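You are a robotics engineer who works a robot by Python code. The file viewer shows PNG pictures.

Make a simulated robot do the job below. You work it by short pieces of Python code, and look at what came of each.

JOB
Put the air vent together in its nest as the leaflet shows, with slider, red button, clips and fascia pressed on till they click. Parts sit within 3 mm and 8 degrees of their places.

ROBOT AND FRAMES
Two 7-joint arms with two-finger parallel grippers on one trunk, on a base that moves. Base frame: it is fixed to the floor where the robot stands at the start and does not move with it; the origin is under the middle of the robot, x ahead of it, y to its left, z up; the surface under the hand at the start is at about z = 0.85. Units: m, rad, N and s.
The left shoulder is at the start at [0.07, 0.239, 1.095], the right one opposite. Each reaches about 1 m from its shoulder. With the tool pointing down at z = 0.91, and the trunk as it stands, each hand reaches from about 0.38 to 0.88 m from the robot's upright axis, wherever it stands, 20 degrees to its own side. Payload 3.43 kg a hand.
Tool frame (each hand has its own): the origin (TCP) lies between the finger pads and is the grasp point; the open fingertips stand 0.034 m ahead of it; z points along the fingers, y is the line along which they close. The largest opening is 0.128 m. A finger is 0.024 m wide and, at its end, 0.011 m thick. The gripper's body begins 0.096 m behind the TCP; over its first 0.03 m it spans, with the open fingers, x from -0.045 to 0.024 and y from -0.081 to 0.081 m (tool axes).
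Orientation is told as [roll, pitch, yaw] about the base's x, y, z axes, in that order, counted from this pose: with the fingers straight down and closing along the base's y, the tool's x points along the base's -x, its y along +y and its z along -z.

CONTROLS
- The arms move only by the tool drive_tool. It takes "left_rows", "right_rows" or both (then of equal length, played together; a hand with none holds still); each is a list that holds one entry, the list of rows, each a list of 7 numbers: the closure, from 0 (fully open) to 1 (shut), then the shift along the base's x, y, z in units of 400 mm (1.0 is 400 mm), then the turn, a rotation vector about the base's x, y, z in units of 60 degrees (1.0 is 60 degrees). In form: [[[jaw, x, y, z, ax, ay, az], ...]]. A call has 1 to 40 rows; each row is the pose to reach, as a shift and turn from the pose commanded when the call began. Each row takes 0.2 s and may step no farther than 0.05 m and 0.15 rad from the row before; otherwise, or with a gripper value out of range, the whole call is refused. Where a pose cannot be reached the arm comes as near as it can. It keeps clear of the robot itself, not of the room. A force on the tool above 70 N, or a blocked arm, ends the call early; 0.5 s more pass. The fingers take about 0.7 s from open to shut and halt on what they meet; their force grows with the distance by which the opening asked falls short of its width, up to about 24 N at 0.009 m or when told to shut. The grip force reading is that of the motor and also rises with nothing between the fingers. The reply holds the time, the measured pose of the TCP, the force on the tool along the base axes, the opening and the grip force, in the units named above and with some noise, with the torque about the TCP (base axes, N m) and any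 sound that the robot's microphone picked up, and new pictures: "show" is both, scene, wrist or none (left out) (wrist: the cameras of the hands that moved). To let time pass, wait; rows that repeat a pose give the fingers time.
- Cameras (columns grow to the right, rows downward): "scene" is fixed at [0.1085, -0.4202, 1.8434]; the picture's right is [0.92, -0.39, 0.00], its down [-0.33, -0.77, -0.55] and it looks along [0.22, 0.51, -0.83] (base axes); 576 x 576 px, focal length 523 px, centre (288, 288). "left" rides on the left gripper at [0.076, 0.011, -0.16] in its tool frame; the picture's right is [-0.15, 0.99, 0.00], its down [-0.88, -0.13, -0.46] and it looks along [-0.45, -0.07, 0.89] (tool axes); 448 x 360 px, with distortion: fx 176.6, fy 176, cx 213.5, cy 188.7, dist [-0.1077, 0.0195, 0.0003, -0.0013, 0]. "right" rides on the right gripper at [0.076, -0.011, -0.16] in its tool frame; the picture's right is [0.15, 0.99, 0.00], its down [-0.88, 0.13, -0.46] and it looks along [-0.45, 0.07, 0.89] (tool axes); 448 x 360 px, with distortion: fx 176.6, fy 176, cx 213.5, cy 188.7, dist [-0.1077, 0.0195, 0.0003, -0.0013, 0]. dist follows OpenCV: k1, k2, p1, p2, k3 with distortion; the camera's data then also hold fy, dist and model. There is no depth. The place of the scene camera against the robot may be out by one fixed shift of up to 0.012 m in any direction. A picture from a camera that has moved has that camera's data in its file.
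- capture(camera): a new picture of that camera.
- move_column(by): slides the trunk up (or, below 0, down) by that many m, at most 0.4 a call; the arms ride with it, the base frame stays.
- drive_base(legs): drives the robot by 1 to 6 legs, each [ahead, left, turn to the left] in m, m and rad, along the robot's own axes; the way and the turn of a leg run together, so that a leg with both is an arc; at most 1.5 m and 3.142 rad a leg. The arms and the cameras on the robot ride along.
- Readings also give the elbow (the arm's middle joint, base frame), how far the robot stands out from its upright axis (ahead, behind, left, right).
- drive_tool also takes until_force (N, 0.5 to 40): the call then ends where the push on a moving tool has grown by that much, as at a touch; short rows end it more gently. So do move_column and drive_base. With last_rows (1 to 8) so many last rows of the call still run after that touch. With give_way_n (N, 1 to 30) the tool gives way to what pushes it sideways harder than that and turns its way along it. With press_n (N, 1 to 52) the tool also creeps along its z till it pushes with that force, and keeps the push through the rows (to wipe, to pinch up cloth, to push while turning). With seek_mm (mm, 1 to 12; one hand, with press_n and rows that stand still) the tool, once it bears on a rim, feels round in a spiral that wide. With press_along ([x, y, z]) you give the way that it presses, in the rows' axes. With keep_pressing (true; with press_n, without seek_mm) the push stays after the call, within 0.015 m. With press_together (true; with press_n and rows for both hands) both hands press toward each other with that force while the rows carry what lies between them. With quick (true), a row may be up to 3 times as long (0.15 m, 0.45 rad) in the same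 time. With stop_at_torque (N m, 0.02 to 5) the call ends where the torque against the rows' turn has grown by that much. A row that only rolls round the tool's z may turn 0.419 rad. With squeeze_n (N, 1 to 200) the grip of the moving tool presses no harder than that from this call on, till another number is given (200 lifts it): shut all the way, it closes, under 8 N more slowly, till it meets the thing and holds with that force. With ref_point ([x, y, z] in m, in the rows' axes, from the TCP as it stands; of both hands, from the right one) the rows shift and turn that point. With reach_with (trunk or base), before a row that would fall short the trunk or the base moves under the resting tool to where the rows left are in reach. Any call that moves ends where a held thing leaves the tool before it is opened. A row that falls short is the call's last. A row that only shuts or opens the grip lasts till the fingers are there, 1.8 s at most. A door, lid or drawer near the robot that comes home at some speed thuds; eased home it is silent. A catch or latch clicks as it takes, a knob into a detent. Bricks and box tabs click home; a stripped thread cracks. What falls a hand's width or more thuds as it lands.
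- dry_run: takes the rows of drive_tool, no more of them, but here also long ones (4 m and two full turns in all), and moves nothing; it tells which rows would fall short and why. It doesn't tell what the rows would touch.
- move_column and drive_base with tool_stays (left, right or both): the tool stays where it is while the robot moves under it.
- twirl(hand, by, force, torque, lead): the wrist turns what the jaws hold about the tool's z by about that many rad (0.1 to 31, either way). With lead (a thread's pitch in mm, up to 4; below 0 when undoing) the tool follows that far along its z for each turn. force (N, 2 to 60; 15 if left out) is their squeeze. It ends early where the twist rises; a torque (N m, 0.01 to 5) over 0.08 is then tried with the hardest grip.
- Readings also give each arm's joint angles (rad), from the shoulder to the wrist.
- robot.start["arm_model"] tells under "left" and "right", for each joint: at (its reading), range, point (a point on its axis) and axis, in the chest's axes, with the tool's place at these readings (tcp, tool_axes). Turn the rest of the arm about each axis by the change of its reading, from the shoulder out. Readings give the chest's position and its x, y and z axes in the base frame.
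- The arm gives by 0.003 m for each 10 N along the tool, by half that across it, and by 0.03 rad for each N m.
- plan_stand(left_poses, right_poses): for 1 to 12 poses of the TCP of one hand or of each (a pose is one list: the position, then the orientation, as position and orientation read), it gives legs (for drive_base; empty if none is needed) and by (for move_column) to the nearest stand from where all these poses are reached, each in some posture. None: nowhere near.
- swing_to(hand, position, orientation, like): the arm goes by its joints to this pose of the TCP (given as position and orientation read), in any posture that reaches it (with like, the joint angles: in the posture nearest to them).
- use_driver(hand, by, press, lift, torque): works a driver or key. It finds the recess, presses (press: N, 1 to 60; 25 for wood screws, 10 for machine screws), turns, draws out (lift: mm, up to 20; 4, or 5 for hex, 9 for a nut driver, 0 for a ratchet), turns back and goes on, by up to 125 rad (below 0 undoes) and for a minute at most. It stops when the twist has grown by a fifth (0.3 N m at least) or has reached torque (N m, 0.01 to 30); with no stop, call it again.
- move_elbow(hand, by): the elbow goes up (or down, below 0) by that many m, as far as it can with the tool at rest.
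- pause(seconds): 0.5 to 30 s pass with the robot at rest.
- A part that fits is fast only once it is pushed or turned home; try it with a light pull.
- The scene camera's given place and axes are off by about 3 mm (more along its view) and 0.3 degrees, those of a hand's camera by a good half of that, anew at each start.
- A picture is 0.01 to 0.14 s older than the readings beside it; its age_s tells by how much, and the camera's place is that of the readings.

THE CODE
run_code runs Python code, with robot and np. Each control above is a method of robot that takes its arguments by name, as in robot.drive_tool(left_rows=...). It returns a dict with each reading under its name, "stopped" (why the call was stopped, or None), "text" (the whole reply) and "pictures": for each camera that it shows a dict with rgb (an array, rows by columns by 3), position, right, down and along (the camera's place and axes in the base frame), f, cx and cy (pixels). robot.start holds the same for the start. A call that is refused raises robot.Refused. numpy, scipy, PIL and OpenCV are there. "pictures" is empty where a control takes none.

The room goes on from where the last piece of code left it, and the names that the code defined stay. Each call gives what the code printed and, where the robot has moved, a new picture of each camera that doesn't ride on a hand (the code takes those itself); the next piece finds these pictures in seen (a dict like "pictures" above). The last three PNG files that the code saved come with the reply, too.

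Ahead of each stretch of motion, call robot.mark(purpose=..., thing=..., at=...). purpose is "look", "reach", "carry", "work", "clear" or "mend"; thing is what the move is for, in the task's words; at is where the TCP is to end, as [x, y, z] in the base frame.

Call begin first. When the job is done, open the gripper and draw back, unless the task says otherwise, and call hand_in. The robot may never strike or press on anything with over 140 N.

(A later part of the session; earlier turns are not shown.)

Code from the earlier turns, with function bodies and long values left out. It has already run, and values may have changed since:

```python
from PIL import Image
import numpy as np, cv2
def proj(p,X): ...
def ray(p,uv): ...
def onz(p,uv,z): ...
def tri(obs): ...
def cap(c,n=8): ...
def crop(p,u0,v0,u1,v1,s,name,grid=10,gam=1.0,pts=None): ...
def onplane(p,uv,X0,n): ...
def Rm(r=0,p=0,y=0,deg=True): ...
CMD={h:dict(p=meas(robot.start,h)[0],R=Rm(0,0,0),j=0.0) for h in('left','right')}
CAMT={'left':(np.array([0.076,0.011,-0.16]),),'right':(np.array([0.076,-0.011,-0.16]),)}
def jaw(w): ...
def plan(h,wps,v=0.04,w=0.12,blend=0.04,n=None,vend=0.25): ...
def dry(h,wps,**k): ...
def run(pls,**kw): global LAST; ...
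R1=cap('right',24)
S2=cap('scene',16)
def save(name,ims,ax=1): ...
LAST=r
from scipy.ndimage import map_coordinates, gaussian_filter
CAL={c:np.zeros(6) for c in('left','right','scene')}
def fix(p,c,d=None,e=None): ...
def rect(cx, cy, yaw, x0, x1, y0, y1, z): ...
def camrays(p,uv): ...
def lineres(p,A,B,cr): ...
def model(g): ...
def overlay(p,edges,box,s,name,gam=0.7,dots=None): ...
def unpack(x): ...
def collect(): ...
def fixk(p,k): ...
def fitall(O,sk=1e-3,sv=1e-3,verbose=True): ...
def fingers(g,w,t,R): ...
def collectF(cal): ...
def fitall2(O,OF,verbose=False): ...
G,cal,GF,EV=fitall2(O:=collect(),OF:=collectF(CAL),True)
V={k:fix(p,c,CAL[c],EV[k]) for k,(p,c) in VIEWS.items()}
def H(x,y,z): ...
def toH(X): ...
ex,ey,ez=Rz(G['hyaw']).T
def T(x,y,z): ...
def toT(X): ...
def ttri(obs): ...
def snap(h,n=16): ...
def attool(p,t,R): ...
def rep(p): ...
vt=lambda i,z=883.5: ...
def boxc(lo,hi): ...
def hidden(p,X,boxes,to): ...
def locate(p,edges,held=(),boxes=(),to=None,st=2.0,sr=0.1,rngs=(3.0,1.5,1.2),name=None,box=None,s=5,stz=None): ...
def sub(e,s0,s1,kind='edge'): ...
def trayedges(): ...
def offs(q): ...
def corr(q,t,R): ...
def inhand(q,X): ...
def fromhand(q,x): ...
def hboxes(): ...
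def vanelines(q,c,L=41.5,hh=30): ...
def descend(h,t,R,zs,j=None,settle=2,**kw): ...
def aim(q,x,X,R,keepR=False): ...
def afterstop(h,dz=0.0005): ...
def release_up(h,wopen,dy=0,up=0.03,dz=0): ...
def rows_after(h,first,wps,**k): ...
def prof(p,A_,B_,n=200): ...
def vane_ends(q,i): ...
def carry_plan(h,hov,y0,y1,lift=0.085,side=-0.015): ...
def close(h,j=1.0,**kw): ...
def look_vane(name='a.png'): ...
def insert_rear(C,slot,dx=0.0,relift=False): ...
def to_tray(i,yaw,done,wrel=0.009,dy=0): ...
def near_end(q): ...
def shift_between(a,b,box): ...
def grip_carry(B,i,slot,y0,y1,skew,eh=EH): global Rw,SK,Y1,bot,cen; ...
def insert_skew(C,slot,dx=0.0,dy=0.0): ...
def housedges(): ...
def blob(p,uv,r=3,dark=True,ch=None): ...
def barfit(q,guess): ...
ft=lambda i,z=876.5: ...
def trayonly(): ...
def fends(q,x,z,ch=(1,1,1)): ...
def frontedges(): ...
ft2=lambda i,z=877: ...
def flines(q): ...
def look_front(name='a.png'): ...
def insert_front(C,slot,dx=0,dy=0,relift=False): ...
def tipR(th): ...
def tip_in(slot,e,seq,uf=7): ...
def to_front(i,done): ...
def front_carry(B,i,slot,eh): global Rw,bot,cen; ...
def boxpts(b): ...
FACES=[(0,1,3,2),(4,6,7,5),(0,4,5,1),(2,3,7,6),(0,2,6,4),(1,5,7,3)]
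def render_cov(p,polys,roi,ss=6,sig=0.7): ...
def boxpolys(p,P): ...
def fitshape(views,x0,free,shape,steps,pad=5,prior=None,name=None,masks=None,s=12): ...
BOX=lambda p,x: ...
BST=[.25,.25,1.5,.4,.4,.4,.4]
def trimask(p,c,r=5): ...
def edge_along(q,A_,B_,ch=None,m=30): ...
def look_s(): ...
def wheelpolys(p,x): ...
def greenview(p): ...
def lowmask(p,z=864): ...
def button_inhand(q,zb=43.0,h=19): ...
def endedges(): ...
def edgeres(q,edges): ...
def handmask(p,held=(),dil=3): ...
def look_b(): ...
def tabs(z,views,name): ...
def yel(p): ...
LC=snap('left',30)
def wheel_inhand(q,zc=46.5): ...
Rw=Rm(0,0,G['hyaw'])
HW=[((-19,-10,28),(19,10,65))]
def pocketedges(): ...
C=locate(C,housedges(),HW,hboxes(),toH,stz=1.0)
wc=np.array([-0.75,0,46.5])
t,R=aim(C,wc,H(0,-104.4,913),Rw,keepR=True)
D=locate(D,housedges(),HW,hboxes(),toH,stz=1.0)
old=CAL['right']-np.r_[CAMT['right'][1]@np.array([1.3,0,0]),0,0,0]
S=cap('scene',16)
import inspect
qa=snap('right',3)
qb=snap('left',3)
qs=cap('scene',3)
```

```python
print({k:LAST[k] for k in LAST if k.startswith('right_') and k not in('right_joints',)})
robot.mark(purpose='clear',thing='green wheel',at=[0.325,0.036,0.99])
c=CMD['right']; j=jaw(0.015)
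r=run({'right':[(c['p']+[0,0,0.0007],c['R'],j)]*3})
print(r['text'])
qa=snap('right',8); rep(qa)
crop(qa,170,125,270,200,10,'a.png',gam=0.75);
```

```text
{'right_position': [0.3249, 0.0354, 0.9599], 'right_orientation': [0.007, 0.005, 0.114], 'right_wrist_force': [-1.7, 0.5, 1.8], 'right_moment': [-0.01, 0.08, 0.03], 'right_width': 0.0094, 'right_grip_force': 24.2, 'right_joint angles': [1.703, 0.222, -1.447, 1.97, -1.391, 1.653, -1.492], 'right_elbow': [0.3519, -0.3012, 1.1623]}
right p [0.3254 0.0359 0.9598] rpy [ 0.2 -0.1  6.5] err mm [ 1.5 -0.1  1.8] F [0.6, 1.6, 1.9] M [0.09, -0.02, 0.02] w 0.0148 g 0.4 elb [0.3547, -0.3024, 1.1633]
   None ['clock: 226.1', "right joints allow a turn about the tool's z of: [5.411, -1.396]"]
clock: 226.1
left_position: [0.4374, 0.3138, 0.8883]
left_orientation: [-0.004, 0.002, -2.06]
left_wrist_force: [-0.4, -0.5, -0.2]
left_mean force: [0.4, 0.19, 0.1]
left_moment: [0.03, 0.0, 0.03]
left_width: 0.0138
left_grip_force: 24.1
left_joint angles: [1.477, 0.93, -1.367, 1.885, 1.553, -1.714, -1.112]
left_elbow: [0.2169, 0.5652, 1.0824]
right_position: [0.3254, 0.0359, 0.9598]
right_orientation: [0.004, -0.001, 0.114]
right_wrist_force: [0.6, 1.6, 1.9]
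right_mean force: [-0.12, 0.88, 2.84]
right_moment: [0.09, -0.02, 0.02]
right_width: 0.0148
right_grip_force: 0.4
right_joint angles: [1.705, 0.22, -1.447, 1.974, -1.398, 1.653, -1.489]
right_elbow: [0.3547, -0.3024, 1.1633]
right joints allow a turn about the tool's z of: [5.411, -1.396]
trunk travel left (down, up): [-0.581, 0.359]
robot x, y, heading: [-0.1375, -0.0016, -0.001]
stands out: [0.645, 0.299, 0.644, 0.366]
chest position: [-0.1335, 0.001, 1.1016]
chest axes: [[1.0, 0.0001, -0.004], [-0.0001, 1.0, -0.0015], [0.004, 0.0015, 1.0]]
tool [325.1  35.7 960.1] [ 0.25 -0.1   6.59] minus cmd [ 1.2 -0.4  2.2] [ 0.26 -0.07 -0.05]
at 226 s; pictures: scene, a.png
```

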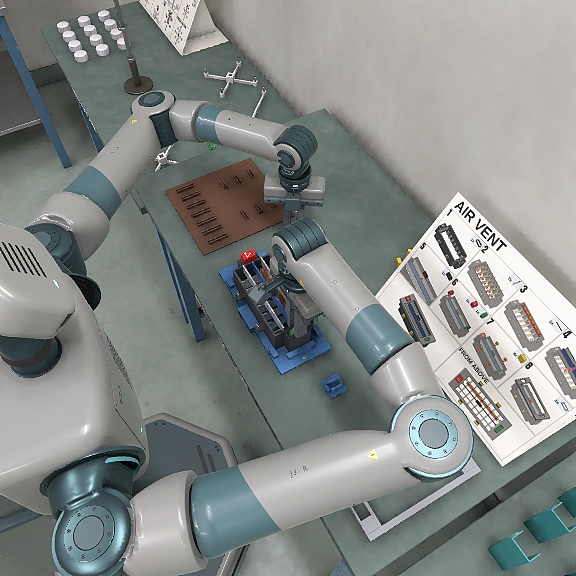

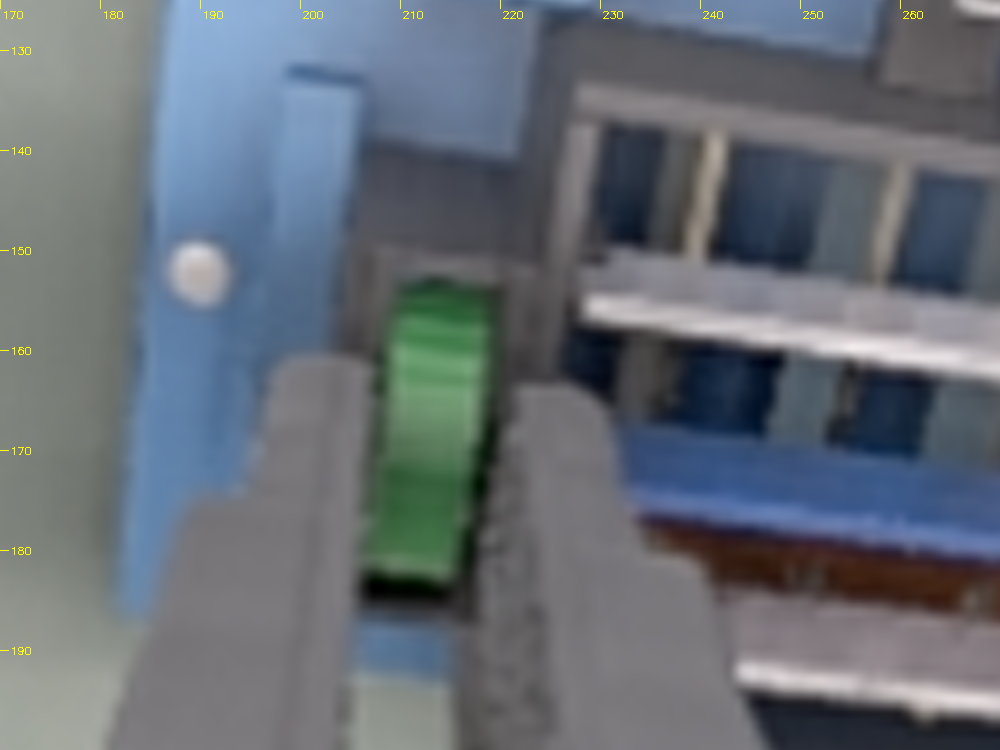

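```python
def raydir(q,uv): return ray(q,np.array([uv],float))[0]
cam=toH(qa['position'])
for uv in [(214,153.0),(210.5,183.2)]:
    P=toH(qa['position']+raydir(qa,uv)*0.2); d=P-cam; d2=d[[0,2]]/np.linalg.norm(d[[0,2]])
    for zc in (907,909,911,913.6):
        c0=np.array([0,zc])-cam[[0,2]]; print(uv,zc,round(c0[0]*d2[1]-c0[1]*d2[0],2),end=' | ')
    print()
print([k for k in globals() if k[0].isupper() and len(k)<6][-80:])
# finger tip resting on what?
print(toH(fromhand(qa,[0,12,34])),toH(fromhand(qa,[0,-12,34])))
```

```text
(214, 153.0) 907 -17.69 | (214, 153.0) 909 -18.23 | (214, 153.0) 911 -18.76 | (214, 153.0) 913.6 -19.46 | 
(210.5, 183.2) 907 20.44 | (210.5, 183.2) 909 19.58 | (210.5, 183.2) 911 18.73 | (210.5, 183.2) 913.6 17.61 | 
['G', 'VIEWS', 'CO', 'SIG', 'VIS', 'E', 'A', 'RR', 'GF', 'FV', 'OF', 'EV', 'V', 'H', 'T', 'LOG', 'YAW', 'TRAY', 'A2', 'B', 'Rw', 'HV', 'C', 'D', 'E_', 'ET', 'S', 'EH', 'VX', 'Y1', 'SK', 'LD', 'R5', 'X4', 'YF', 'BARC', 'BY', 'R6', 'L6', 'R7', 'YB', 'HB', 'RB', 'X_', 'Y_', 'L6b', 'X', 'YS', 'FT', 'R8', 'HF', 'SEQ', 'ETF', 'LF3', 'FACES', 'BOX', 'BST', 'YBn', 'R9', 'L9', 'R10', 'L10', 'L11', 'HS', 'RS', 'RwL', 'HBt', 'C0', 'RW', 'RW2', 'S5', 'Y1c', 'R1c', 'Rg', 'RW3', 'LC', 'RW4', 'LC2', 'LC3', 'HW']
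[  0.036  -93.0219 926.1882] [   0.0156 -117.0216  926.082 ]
at 226 s; pictures: none, as the robot has not moved
```

```python
X4c=np.array([0.772,-0.066,0.857])
for k,p in V.items():
    print(k,p['position'].round(3),proj(p,X4c).round(1))
for k in ['LC','LC2','LC3','RW','RW2','RW3','RW4','RS','LF3','LD','L9','L10','L11','R9','R10','R8','L6','R6','R7','R5']:
    p=globals().get(k)
    if isinstance(p,dict) and 'position' in p: print(k,p['position'].round(3),proj(p,X4c).round(1))
p=V['L0']; Image.fromarray(cv2.resize(p['rgb'],None,fx=2.6,fy=2.6,interpolation=cv2.INTER_CUBIC)).save('a.png')
u,v=proj(p,X4c); crop(p,u-50,v-40,u+50,v+40,10,'b.png',gam=0.8)
qb=snap('left',16); crop(qb,370,145,448,215,12,'c.png',gam=0.8);
```

```text
R0 [0.362 0.053 1.335] [161.7 225.5]
R3 [0.321 0.134 1.121] [ 91.5 278.6]
R4 [ 0.296 -0.163  1.158] [217.8 290.3]
L0 [0.348 0.625 1.316] [ 57.4 251.8]
L2 [0.211 0.626 1.316] [ 75.3 274.1]
L4 [0.191 0.377 1.162] [ 88.9 304.6]
S [ 0.105 -0.422  1.841] [501.  310.2]
R2 [ 0.295 -0.14   1.161] [217.9 142. ]
S1 [ 0.105 -0.422  1.841] [501.2 310.4]
R1 [ 0.429 -0.14   1.161] [229.6 113.6]
S2 [ 0.105 -0.422  1.841] [501.2 310.4]
LC [0.483 0.379 1.078] [466.3 231.1]
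LC2 [0.486 0.377 1.045] [515.7 239.3]
LC3 [0.486 0.376 1.048] [510.9 236.8]
RW [ 0.282 -0.094  1.093] [178.8 313.4]
RW2 [ 0.283 -0.094  1.092] [178.9 313.5]
RW3 [ 0.282 -0.096  1.075] [172.1 320.5]
RW4 [ 0.282 -0.098  1.075] [172.5 319.7]
RS [0.292 0.213 1.117] [362.9 275.8]
LF3 [0.337 0.22  1.108] [406.9 244.6]
LD [0.4   0.066 1.073] [  4896100.5 -17355097.1]
L9 [0.506 0.273 1.087] [333.9 276.2]
L10 [0.508 0.273 1.053] [342.5 291. ]
L11 [0.507 0.274 1.052] [342.7 291.1]
R9 [0.497 0.003 1.042] [ 1447.5 -1005.5]
R10 [0.499 0.004 1.042] [1390.7 -930.8]
R8 [0.498 0.001 1.082] [ 616.  -248.7]
L6 [0.345 0.552 1.096] [354.2 324.2]
R6 [ 0.284 -0.167  1.057] [216.5 330.5]
R7 [ 0.285 -0.166  1.041] [214.9 337.5]
R5 [ 0.295 -0.164  1.159] [218.  290.8]
at 226 s; pictures: a.png, b.png, c.png
```

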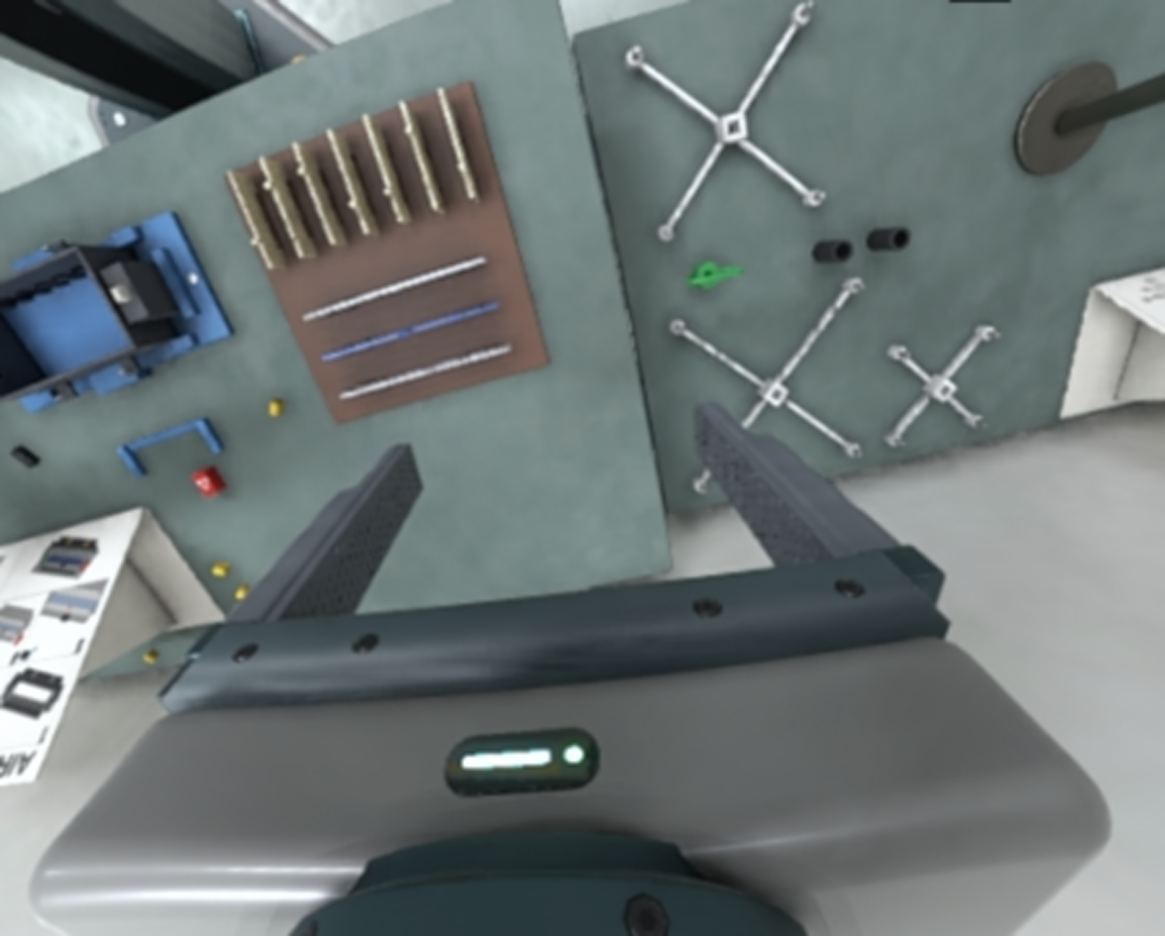

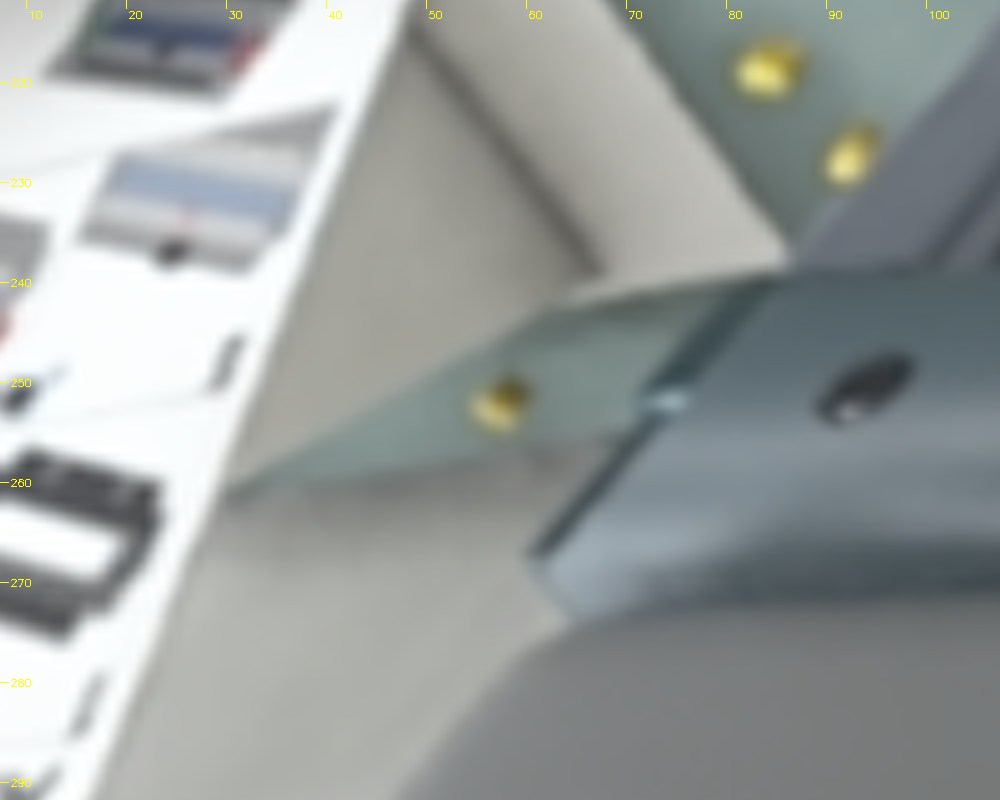

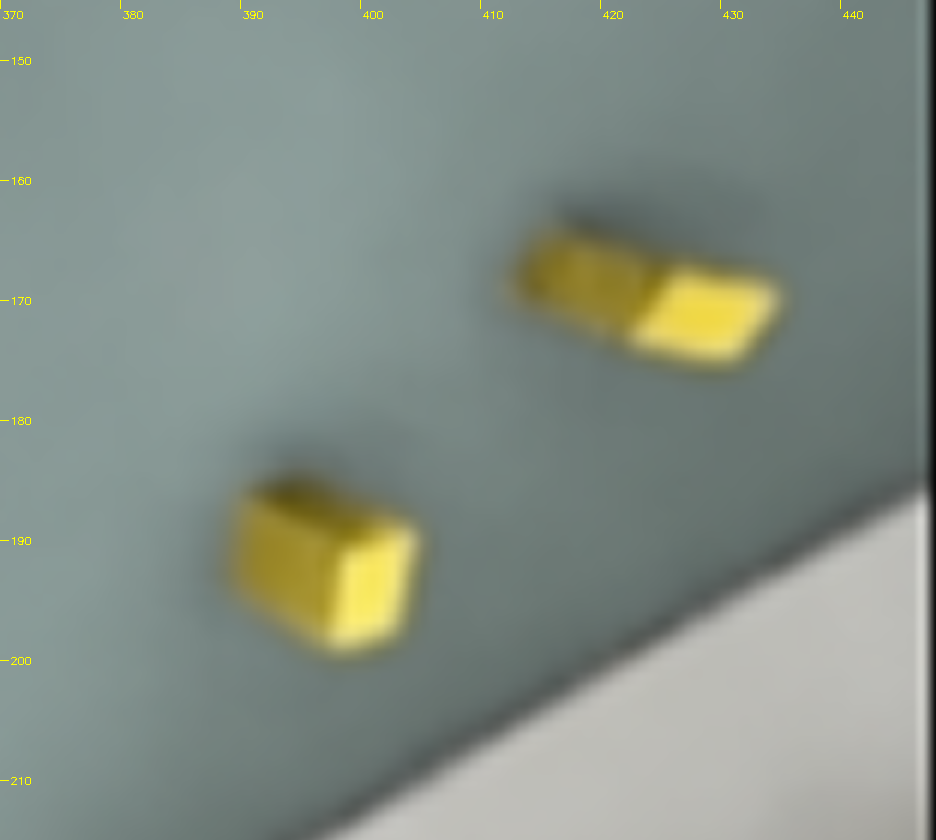

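```python
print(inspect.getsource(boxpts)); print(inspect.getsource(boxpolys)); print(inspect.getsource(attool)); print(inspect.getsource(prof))
rep(qb)
crop(qb,196,156,232,192,24,'a.png',gam=0.8,grid=5)
# clip 2 and 3 from this view
x2=fitshape([qb],[632,141.5,72,14,8,850,864],[0,1,2,4,6],BOX,BST,4,'b.png')
x3=fitshape([qb],[671,155,-45,14,8,850,864],[0,1,2,4,6],BOX,BST,4,'c.png')
```

```text
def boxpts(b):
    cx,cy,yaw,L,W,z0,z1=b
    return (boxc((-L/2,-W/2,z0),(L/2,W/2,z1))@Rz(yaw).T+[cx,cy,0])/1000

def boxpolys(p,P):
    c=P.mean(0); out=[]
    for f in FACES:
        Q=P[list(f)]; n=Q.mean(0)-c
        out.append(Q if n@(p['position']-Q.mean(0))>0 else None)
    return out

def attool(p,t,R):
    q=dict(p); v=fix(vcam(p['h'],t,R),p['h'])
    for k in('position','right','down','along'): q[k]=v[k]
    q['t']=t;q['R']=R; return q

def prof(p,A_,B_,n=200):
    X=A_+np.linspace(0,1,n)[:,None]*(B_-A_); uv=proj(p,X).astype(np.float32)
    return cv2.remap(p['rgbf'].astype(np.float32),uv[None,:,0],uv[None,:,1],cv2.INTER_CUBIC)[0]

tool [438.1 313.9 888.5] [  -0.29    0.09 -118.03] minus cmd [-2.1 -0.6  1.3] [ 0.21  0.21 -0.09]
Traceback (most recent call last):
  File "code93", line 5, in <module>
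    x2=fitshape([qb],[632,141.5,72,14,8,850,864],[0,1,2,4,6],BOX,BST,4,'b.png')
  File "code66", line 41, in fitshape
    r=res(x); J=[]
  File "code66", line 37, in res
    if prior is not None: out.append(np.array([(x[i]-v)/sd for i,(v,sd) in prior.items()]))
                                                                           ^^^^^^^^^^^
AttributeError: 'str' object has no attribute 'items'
at 226 s; pictures: a.png
```

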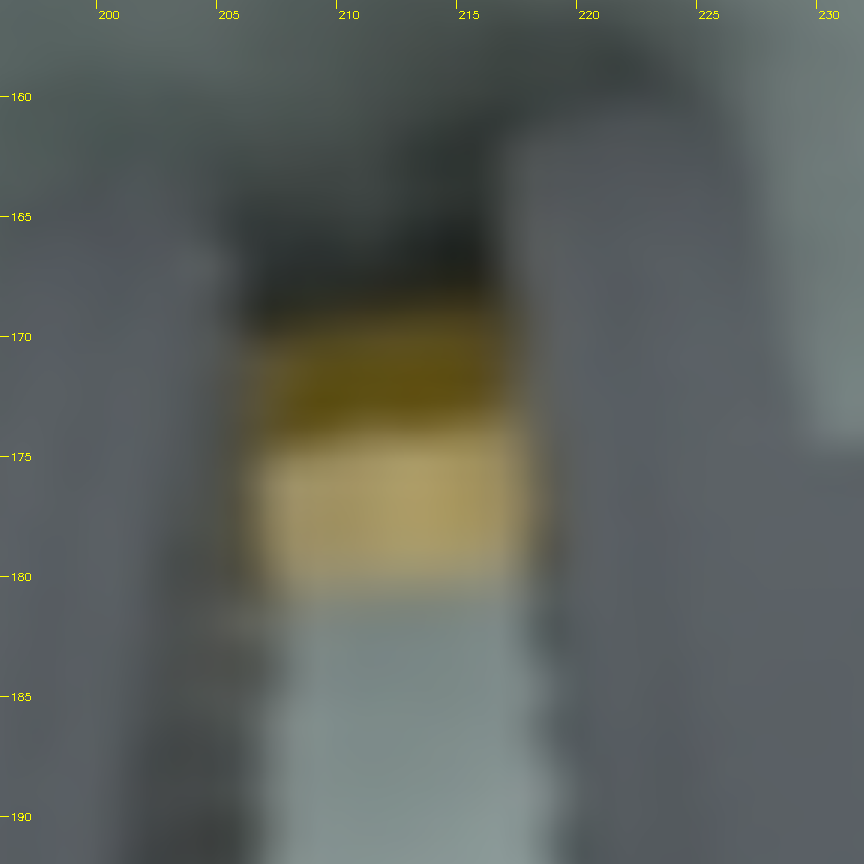

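```python
x2=fitshape([qb],[632,141.5,72,14,8,850,864],[0,1,2,4,6],BOX,BST,pad=4,name='b.png')
x3=fitshape([qb],[671,155,-45,14,8,850,864],[0,1,2,4,6],BOX,BST,pad=4,name='c.png')
def vedges(q,u,v0,v1,du=2):
    vs=np.arange(v0,v1,0.1); pr=np.mean([cv2.remap(q['rgbf'].astype(np.float32),np.float32([u+d+0*vs]),np.float32([vs+(-0.15 if q['h']=='left' else 0.15)*d*0.8]),cv2.INTER_CUBIC)[0] for d in np.arange(-du,du+.1,1)],0)
    g=np.linalg.norm(gaussian_filter(pr,(4,0),order=(1,0)),axis=1)*10
    return [(round(vs[i],2),round(g[i],1)) for i in range(2,len(vs)-2) if g[i]>g[i-1] and g[i]>=g[i+1] and g[i]>6]
e=vedges(qb,212.5,164,186); print(e)
for v,_ in e:
    print(v,[ (z,inhand(qb,onz(qb,np.array([[212.5,v]]),z/1000)).round(2)) for z in (850,862,864,866)])
```

```text
fit [628.72 144.22  74.19  14.     8.1  850.   863.96] rms 5.7 it 9
fit [667.47 157.2  -44.86  14.     8.35 850.   864.48] rms 5.6 it 9
[(np.float64(165.6), np.float32(11.5)), (np.float64(169.2), np.float32(26.0)), (np.float64(174.2), np.float32(58.1)), (np.float64(180.3), np.float32(22.7))]
165.6 [(850, array([ 7.27,  0.97, 38.51])), (862, array([11.5 ,  1.63, 26.52])), (864, array([12.2 ,  1.74, 24.52])), (866, array([12.91,  1.85, 22.52]))]
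169.2 [(850, array([ 2.76,  0.3 , 38.51])), (862, array([ 7.26,  1.  , 26.51])), (864, array([ 8.01,  1.12, 24.51])), (866, array([ 8.76,  1.24, 22.51]))]
174.2 [(850, array([-3.64, -0.64, 38.51])), (862, array([ 1.24,  0.11, 26.51])), (864, array([ 2.06,  0.24, 24.51])), (866, array([ 2.87,  0.36, 22.51]))]
180.3 [(850, array([-11.69,  -1.84,  38.5 ])), (862, array([-6.32, -1.01, 26.5 ])), (864, array([-5.42, -0.87, 24.5 ])), (866, array([-4.53, -0.73, 22.5 ]))]
at 226 s; pictures: b.png, c.png
```

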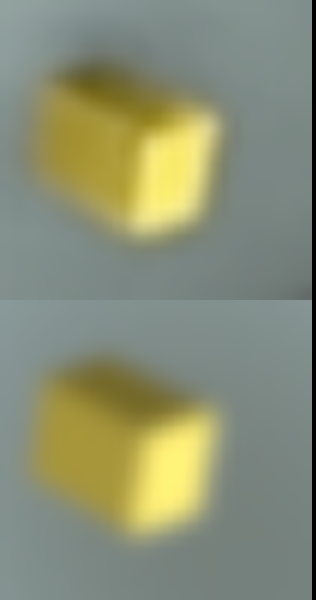

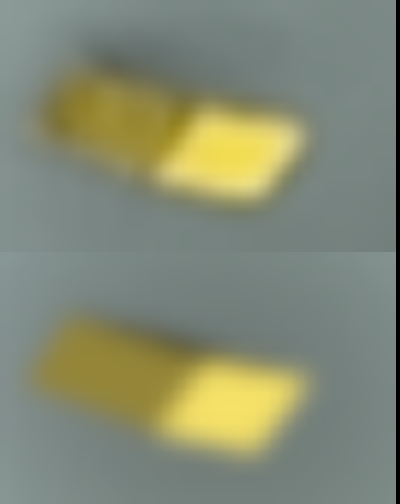

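```python
HC=np.array([-1.6,0,38.5])   # clip bottom centre in the hand
RF=Rm(0,0,G['hyaw']-180); RN=Rm(0,0,G['hyaw'])
tgt=H(59.6,45.4,898+6)-RF@HC/1000-(ex*1.0-ey*0.5+ez*1.3)/1000
cr=CMD['right']; cl=CMD['left']
wr=[(cr['p']+[0,0,0.035],None,None),([0.36,-0.12,1.01],None,jaw(0.07)),([0.395,-0.305,1.0],Rm(0,0,4),0.0)]
wl=[(cl['p']+[0,0,0.04],None,None),([0.41,0.27,0.965],Rm(0,0,-145),None),(tgt+[0,0,0.022],RF,None),(tgt,RF,None)]
dry('right',wr); dry('left',wl,v=0.03)
pr_=plan('right',wr); pl_=plan('left',wl,v=0.03,blend=0.03)
print(len(pr_),len(pl_),tgt)
```

```text
12 rows: every row is in reach
12 rows: every row is in reach
12 12 [0.3674 0.1927 0.9412]
at 226 s; pictures: scene
```

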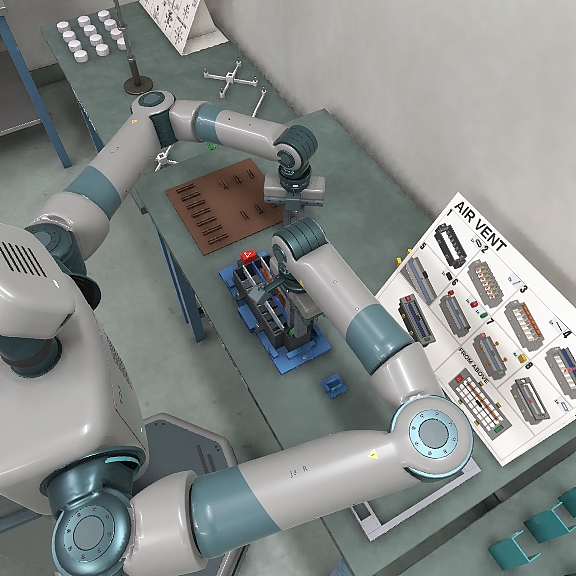

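```python
robot.mark(purpose='carry',thing='clip 1',at=[float(x) for x in tgt])
r=run({'right':pr_,'left':pl_})
q=snap('left',16); rep(q); RFa=snap('right',16); rep(RFa)
Image.fromarray(cv2.resize(q['rgb'],None,fx=2.4,fy=2.4,interpolation=cv2.INTER_CUBIC)).save('a.png')
Image.fromarray(cv2.resize(RFa['rgb'],None,fx=2.4,fy=2.4,interpolation=cv2.INTER_CUBIC)).save('b.png')
def tabedges(sx,sy,z=898): 
    P=[H(sx*59.6+a,sy*45.4+b,z) for a,b in((-1.25,-4),(1.25,-4),(1.25,4),(-1.25,4))]; return [(P[i],P[(i+1)%4]) for i in range(4)]
overlay(q,tabedges(1,1)+tabedges(1,-1)+[e[:2] for e in housedges()],np.array([160,130,330,225]),6,'c.png');
```

```text
right p [ 0.3978 -0.3054  1.0015] rpy [0.5 0.1 3.8] err mm [ 2.8 -0.4  1.5] F [-0.5, 0.6, -0.7] M [0.03, -0.01, 0.0] w 0.1274 g 0.0 elb [0.1991, -0.5714, 1.1544]
left p [0.3665 0.1934 0.9429] rpy [  -0.2    0.1 -173.4] err mm [-0.9  0.7  1.7] F [0.0, -0.4, -0.3] M [0.04, 0.0, 0.04] w 0.0138 g 23.9 elb [0.2659, 0.5085, 1.1125]
   None ['clock: 229.9', "left joints allow a turn about the tool's z of: [1.222, -4.712]", "right joints allow a turn about the tool's z of: [5.236, -0.873]"]
tool [366.9 192.9 943. ] [  -0.17    0.09 -173.43] minus cmd [-0.6  0.2  1.8] [ 0.17 -0.07 -0.08]
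tool [ 397.6 -305.7 1001.4] [0.54 0.05 3.79] minus cmd [ 2.6 -0.7  1.4] [ 0.53  0.09 -0.21]
at 230 s; pictures: scene, a.png, b.png, c.png
```

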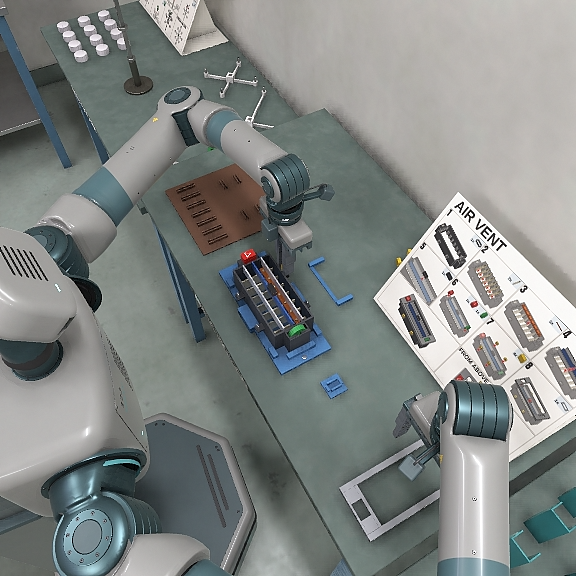

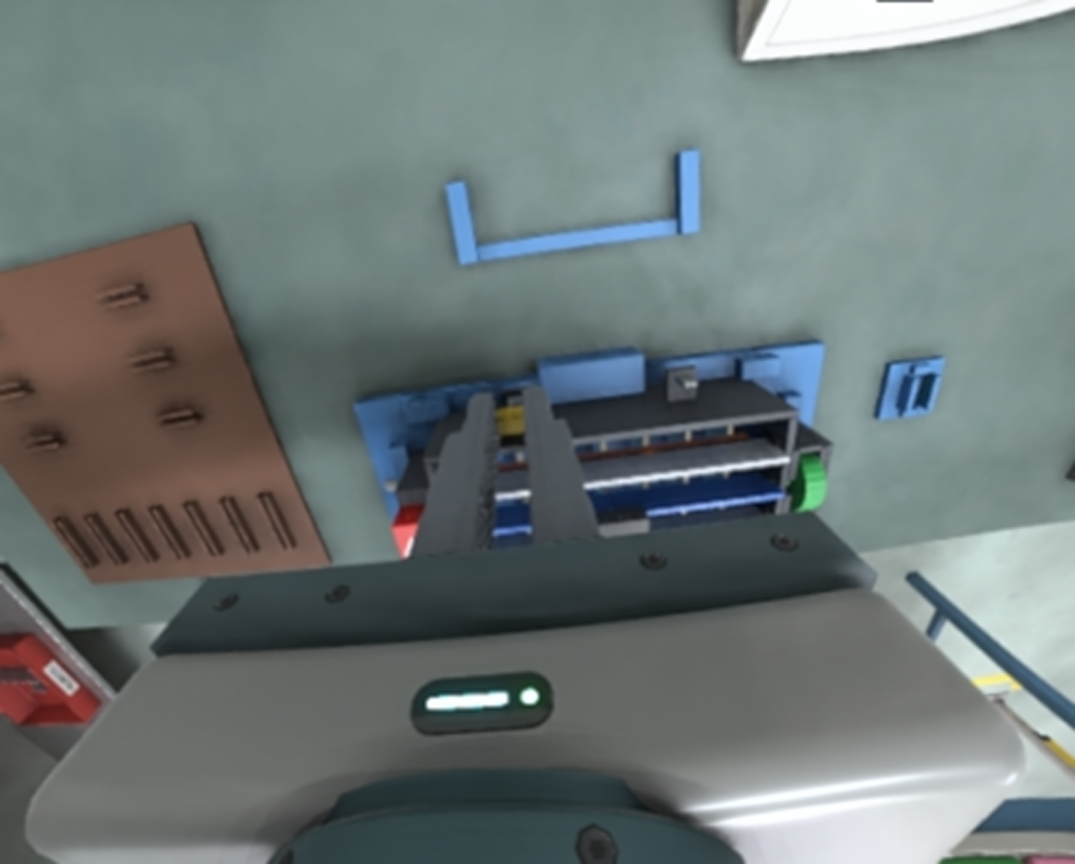

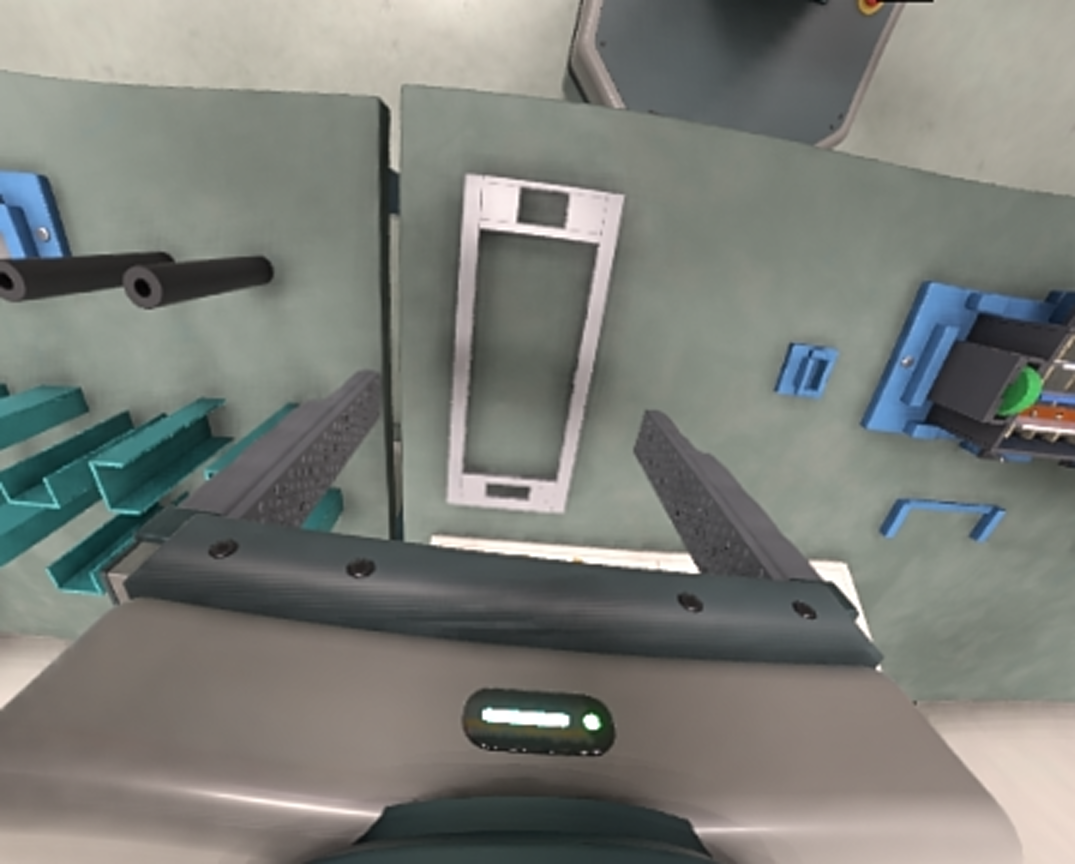

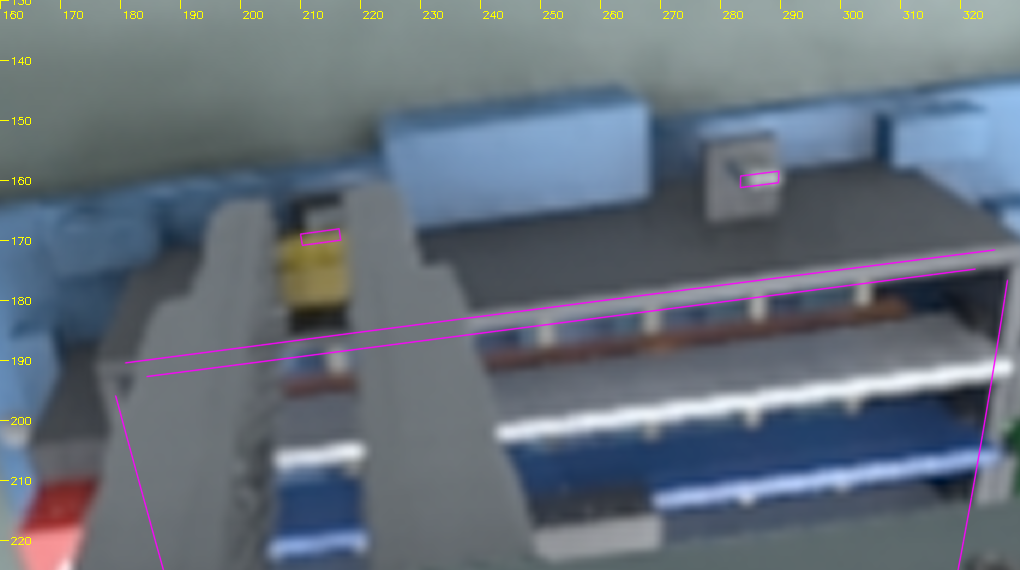

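```python
CLB=[((-6,-7,24),(3,7,39))]
q1=locate(q,housedges()+endedges()[3:5],CLB,hboxes(),toH,stz=1.0,name='a.png',box=[160,130,340,230],s=6)
print('clip bottom in H',toH(fromhand(q1,HC)).round(2))
def boxedges(P):
    E_=[]
    for f in FACES:
        for i in range(4): E_.append((P[f[i]],P[f[(i+1)%4]]))
    return E_
def tabbox(sx,sy,z0=886,z1=898): return np.array([H(*x) for x in boxc((sx*59.6-1.25,sy*45.4-4,z0),(sx*59.6+1.25,sy*45.4+4,z1))])
def lugtop(sx,sy,a0=45.8,a1=67,b=8,z=886):
    P=[H(sx*a,sy*45.4+y,z) for a,y in((a0,-b),(a1,-b),(a1,b),(a0,b))]; return [(P[i],P[(i+1)%4]) for i in range(4)]
bx=np.array([200,154,226,186]); bx2=np.array([270,144,296,176])
save('b.png',[crop(q1,*bx,20,None,gam=0.7,grid=5),overlay(q1,boxedges(tabbox(1,1))+lugtop(1,1),bx,20,None)])
save('c.png',[crop(q1,*bx2,20,None,gam=0.7,grid=5),overlay(q1,boxedges(tabbox(1,-1))+lugtop(1,-1),bx2,20,None)])
```

```text
locate: shift [-0.71  1.03  0.34] turn [0.03 0.01 0.04] sd [0.45 0.74 0.95] edge res [0.1, -0.0, -0.1, 0.3]
tool [366.2 194.  943.3] [  -0.2     0.08 -173.39] minus cmd [-1.3  1.3  2.1] [ 0.21 -0.06 -0.04]
clip bottom in H [ 57.55  47.45 904.83]
at 230 s; pictures: a.png, b.png, c.png
```

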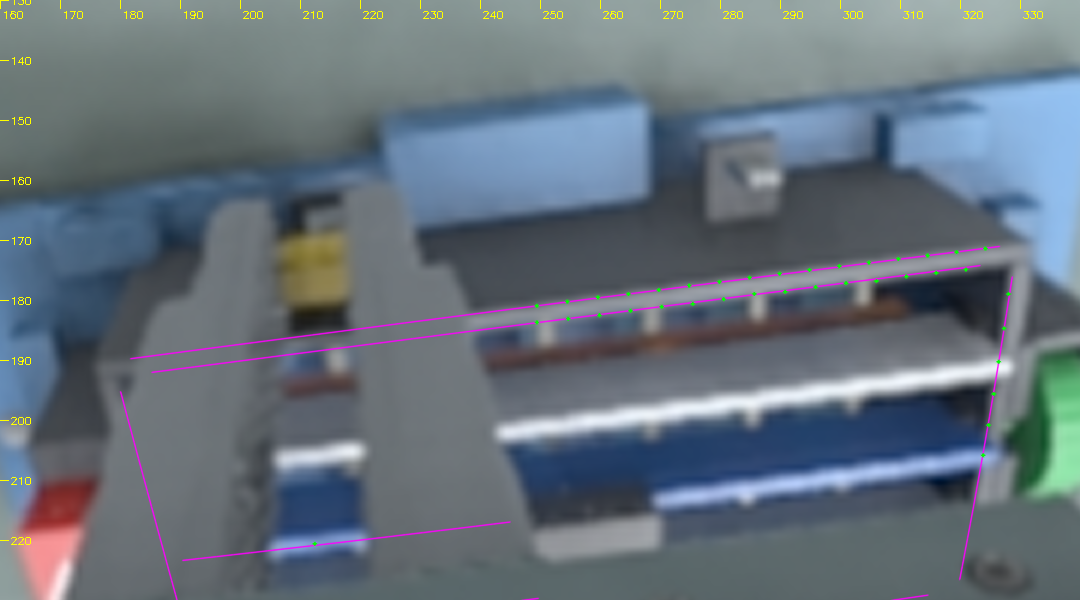

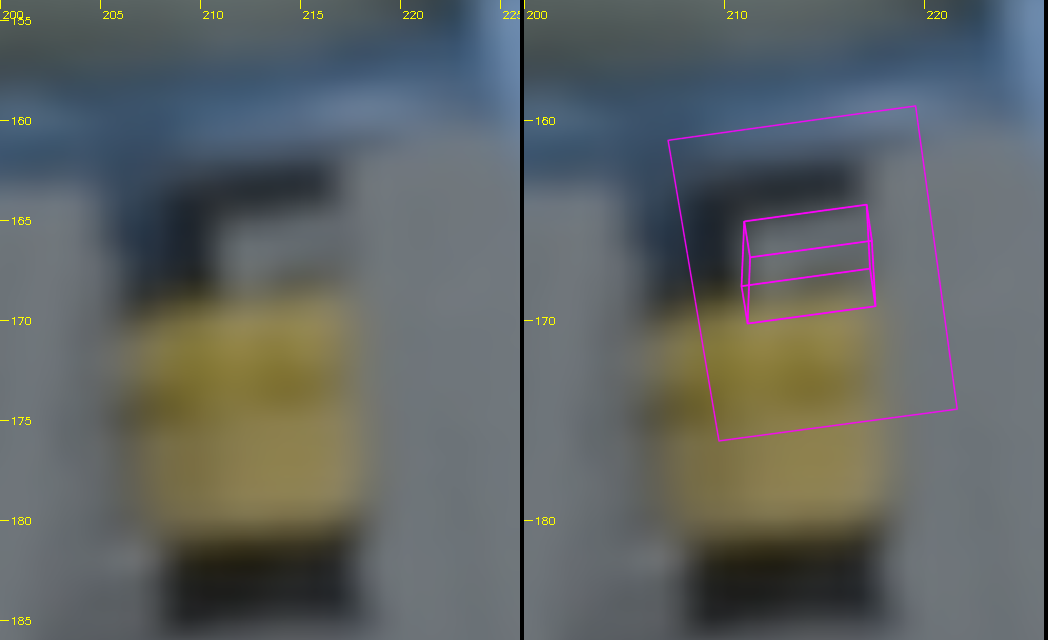

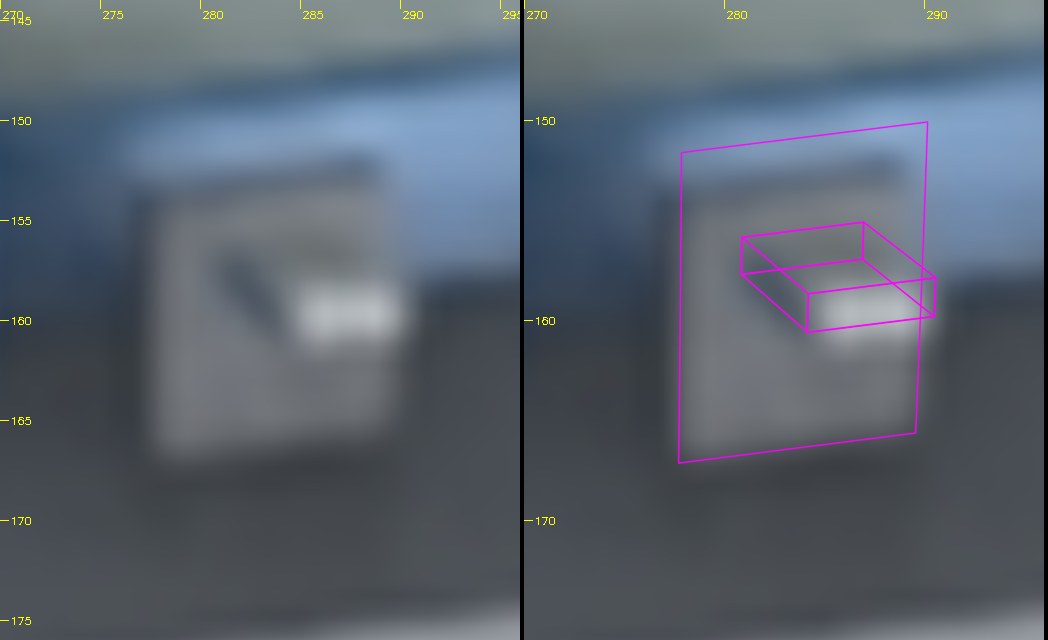

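```python
t,R=aim(q1,HC,H(59.3,45.4,886),RF,keepR=True); z0=CMD['left']['p'][2]; print(t,z0)
robot.mark(purpose='work',thing='clip 1',at=[float(x) for x in t])
zs=list(np.r_[z0-0.001,z0-0.0025,z0-0.004,np.arange(z0-0.0055,t[2]-0.003,-0.0015)])
r=descend('left',t,R,zs,settle=2,until_force=9); afterstop('left')
print(r['text'][:400])
q=snap('left',16); rep(q); print('clip bottom in H',toH(fromhand(q,HC)).round(2))
crop(q,190,145,240,195,16,'a.png',gam=0.7,grid=5);
```

```text
[0.3694 0.1908 0.9224] 0.9412
left p [0.3683 0.1912 0.9281] rpy [  -0.2    0.1 -173.4] err mm [-1.1  0.4  7.4] F [0.6, 1.1, -0.6] M [-0.02, -0.01, -0.04] w 0.0138 g 24.1 elb [0.2699, 0.5089, 1.1033]
   stopped in row 14 (left hand): the force on the tool changed by as much as was asked; the commanded pose now lies on the row's line, as far along as the tool got ['clock: 233.3', "left joints allow a turn about the tool's z of: [1.222, -4.712]", 'heard: snap', "stopped in row 14 (left hand): the force on the tool changed by as much as was asked; the commanded pose now lies on the row's line, as far along as the tool got"]
clock: 233.3
left_position: [0.3683, 0.1912, 0.9281]
left_orientation: [-0.003, 0.002, -3.027]
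left_wrist_force: [0.6, 1.1, -0.6]
left_moment: [-0.02, -0.01, -0.04]
left_width: 0.0138
left_grip_force: 24.1
left_joint angles: [1.571, 0.752, -1.363, 2.119, 1.674, -1.751, -1.651]
left_elbow: [0.2699, 0.5089, 1.1033]
right_position: [0.3973, -0.3049, 1.0013]
right_orientation: [0.009, 0.002, 0.066]
ri
tool [368.6 191.  928.5] [  -0.21    0.11 -173.43] minus cmd [-0.8  0.2  0.9] [ 0.22 -0.08 -0.07]
clip bottom in H [ 59.65  44.26 889.95]
at 233 s; pictures: scene, a.png
```

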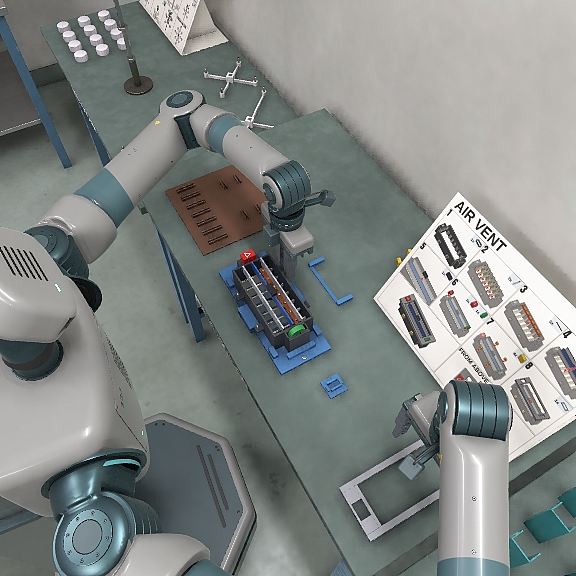

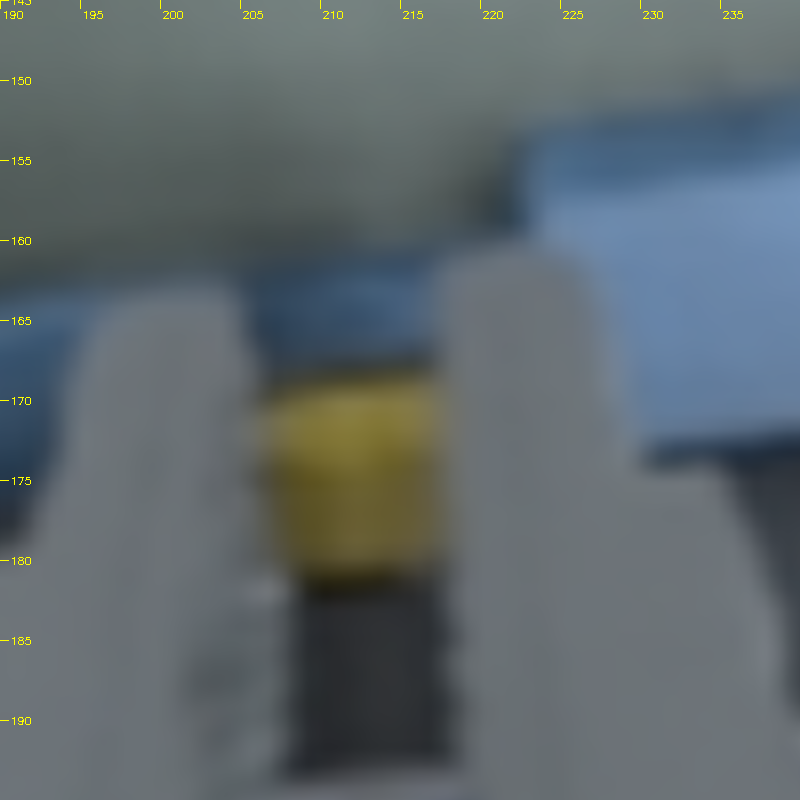

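```python
robot.mark(purpose='work',thing='clip 1',at=[float(x) for x in CMD['left']['p']+[0,0,0.002]])
c=CMD['left']; z0=c['p'][2]
r=run({'left':[(c['p']+[0,0,dz],c['R'],1.0) for dz in(0.001,0.002,0.002,0.002)]})
print([l for l in r['text'].split('\n') if 'left' in l and 'force' in l or 'heard' in l])
q=snap('left',16); rep(q); print('clip bottom in H',toH(fromhand(q,HC)).round(2)); print(vedges(q,212.5,164,186))
```

```text
left p [0.3668 0.1907 0.9306] rpy [  -0.3    0.3 -173.4] err mm [-2.6 -0.1  1. ] F [0.8, -1.0, -2.1] M [0.0, -0.07, -0.03] w 0.0138 g 23.8 elb [0.2668, 0.5109, 1.1056]
   None ['clock: 234.2', "left joints allow a turn about the tool's z of: [1.222, -4.712]"]
['left_wrist_force: [0.8, -1.0, -2.1]', 'left_mean force: [1.94, 0.67, -2.14]', 'left_grip_force: 23.8']
tool [367.  190.6 930.8] [  -0.25    0.22 -173.48] minus cmd [-2.4 -0.2  1.2] [ 0.27 -0.19 -0.12]
clip bottom in H [ 58.1   44.05 892.28]
[(np.float64(167.3), np.float32(25.0)), (np.float64(169.3), np.float32(49.7)), (np.float64(173.9), np.float32(12.3)), (np.float64(180.4), np.float32(30.1))]
at 234 s; pictures: scene
```

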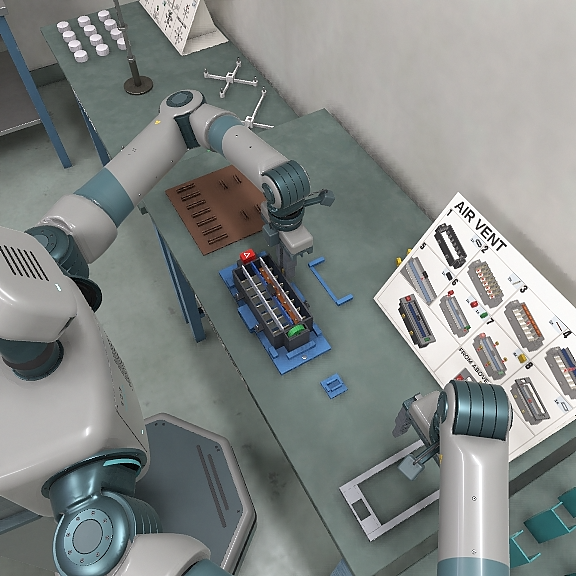

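```python
qs=cap('scene',16); Sx=dict(V['S2']); Sx['rgb']=qs['rgb']; Sx['rgbf']=qs['rgbf']
q=snap('left',8); qr=snap('right',8)
# corners of the body's front plate as seen by its own camera
for uv in [(86,241),(338,213),(63,272),(365,240),(12,340),(427,312)]:
    print(uv,[inhand(q,onplane(q,np.array([uv],float),fromhand(q,[x,0,0]),q['R'][:,0])).round(1) for x in(15,24)])
def hb(q,lo,hi): return np.array([fromhand(q,x) for x in boxc(lo,hi)])
def handedges(q,bs): return sum([boxedges(hb(q,*b)) for b in bs],[])
BS=[((-24,-60,-126),(24,60,-96)),((65,-5,-185),(95,27,-160))]
save('a.png',[crop(Sx,245,140,345,285,7,None,gam=0.8),overlay(Sx,handedges(q,BS),np.array([245,140,345,285]),7,None,gam=0.8)])
BSr=[((-24,-60,-126),(24,60,-96)),((65,-27,-185),(95,5,-160))]
save('b.png',[crop(Sx,380,370,520,500,5,None,gam=0.8),overlay(Sx,handedges(qr,BSr),np.array([380,370,520,500]),5,None,gam=0.8)])
for k in V: 
    if k[0]=='S': print(k)
crop(V['S'],0,0,576,576,2,'c.png',grid=50);
```

```text
(86, 241) [array([ 15. , -75. , -84.9]), array([ 24. , -62.4, -95.7])]
(338, 213) [array([ 15. ,  71.4, -85.6]), array([ 24. ,  62.8, -96.4])]
(63, 272) [array([  15. ,  -73.1, -107.5]), array([  24. ,  -60.8, -115.1])]
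(365, 240) [array([  15. ,   71.2, -106.7]), array([  24. ,   62.6, -114.4])]
(12, 340) [array([  15. ,  -70.1, -136.2]), array([  24. ,  -58.2, -139.6])]
(427, 312) [array([  15. ,   67.8, -136.9]), array([  24. ,   59.7, -140.2])]
S
S1
S2
at 234 s; pictures: a.png, b.png, c.png
```

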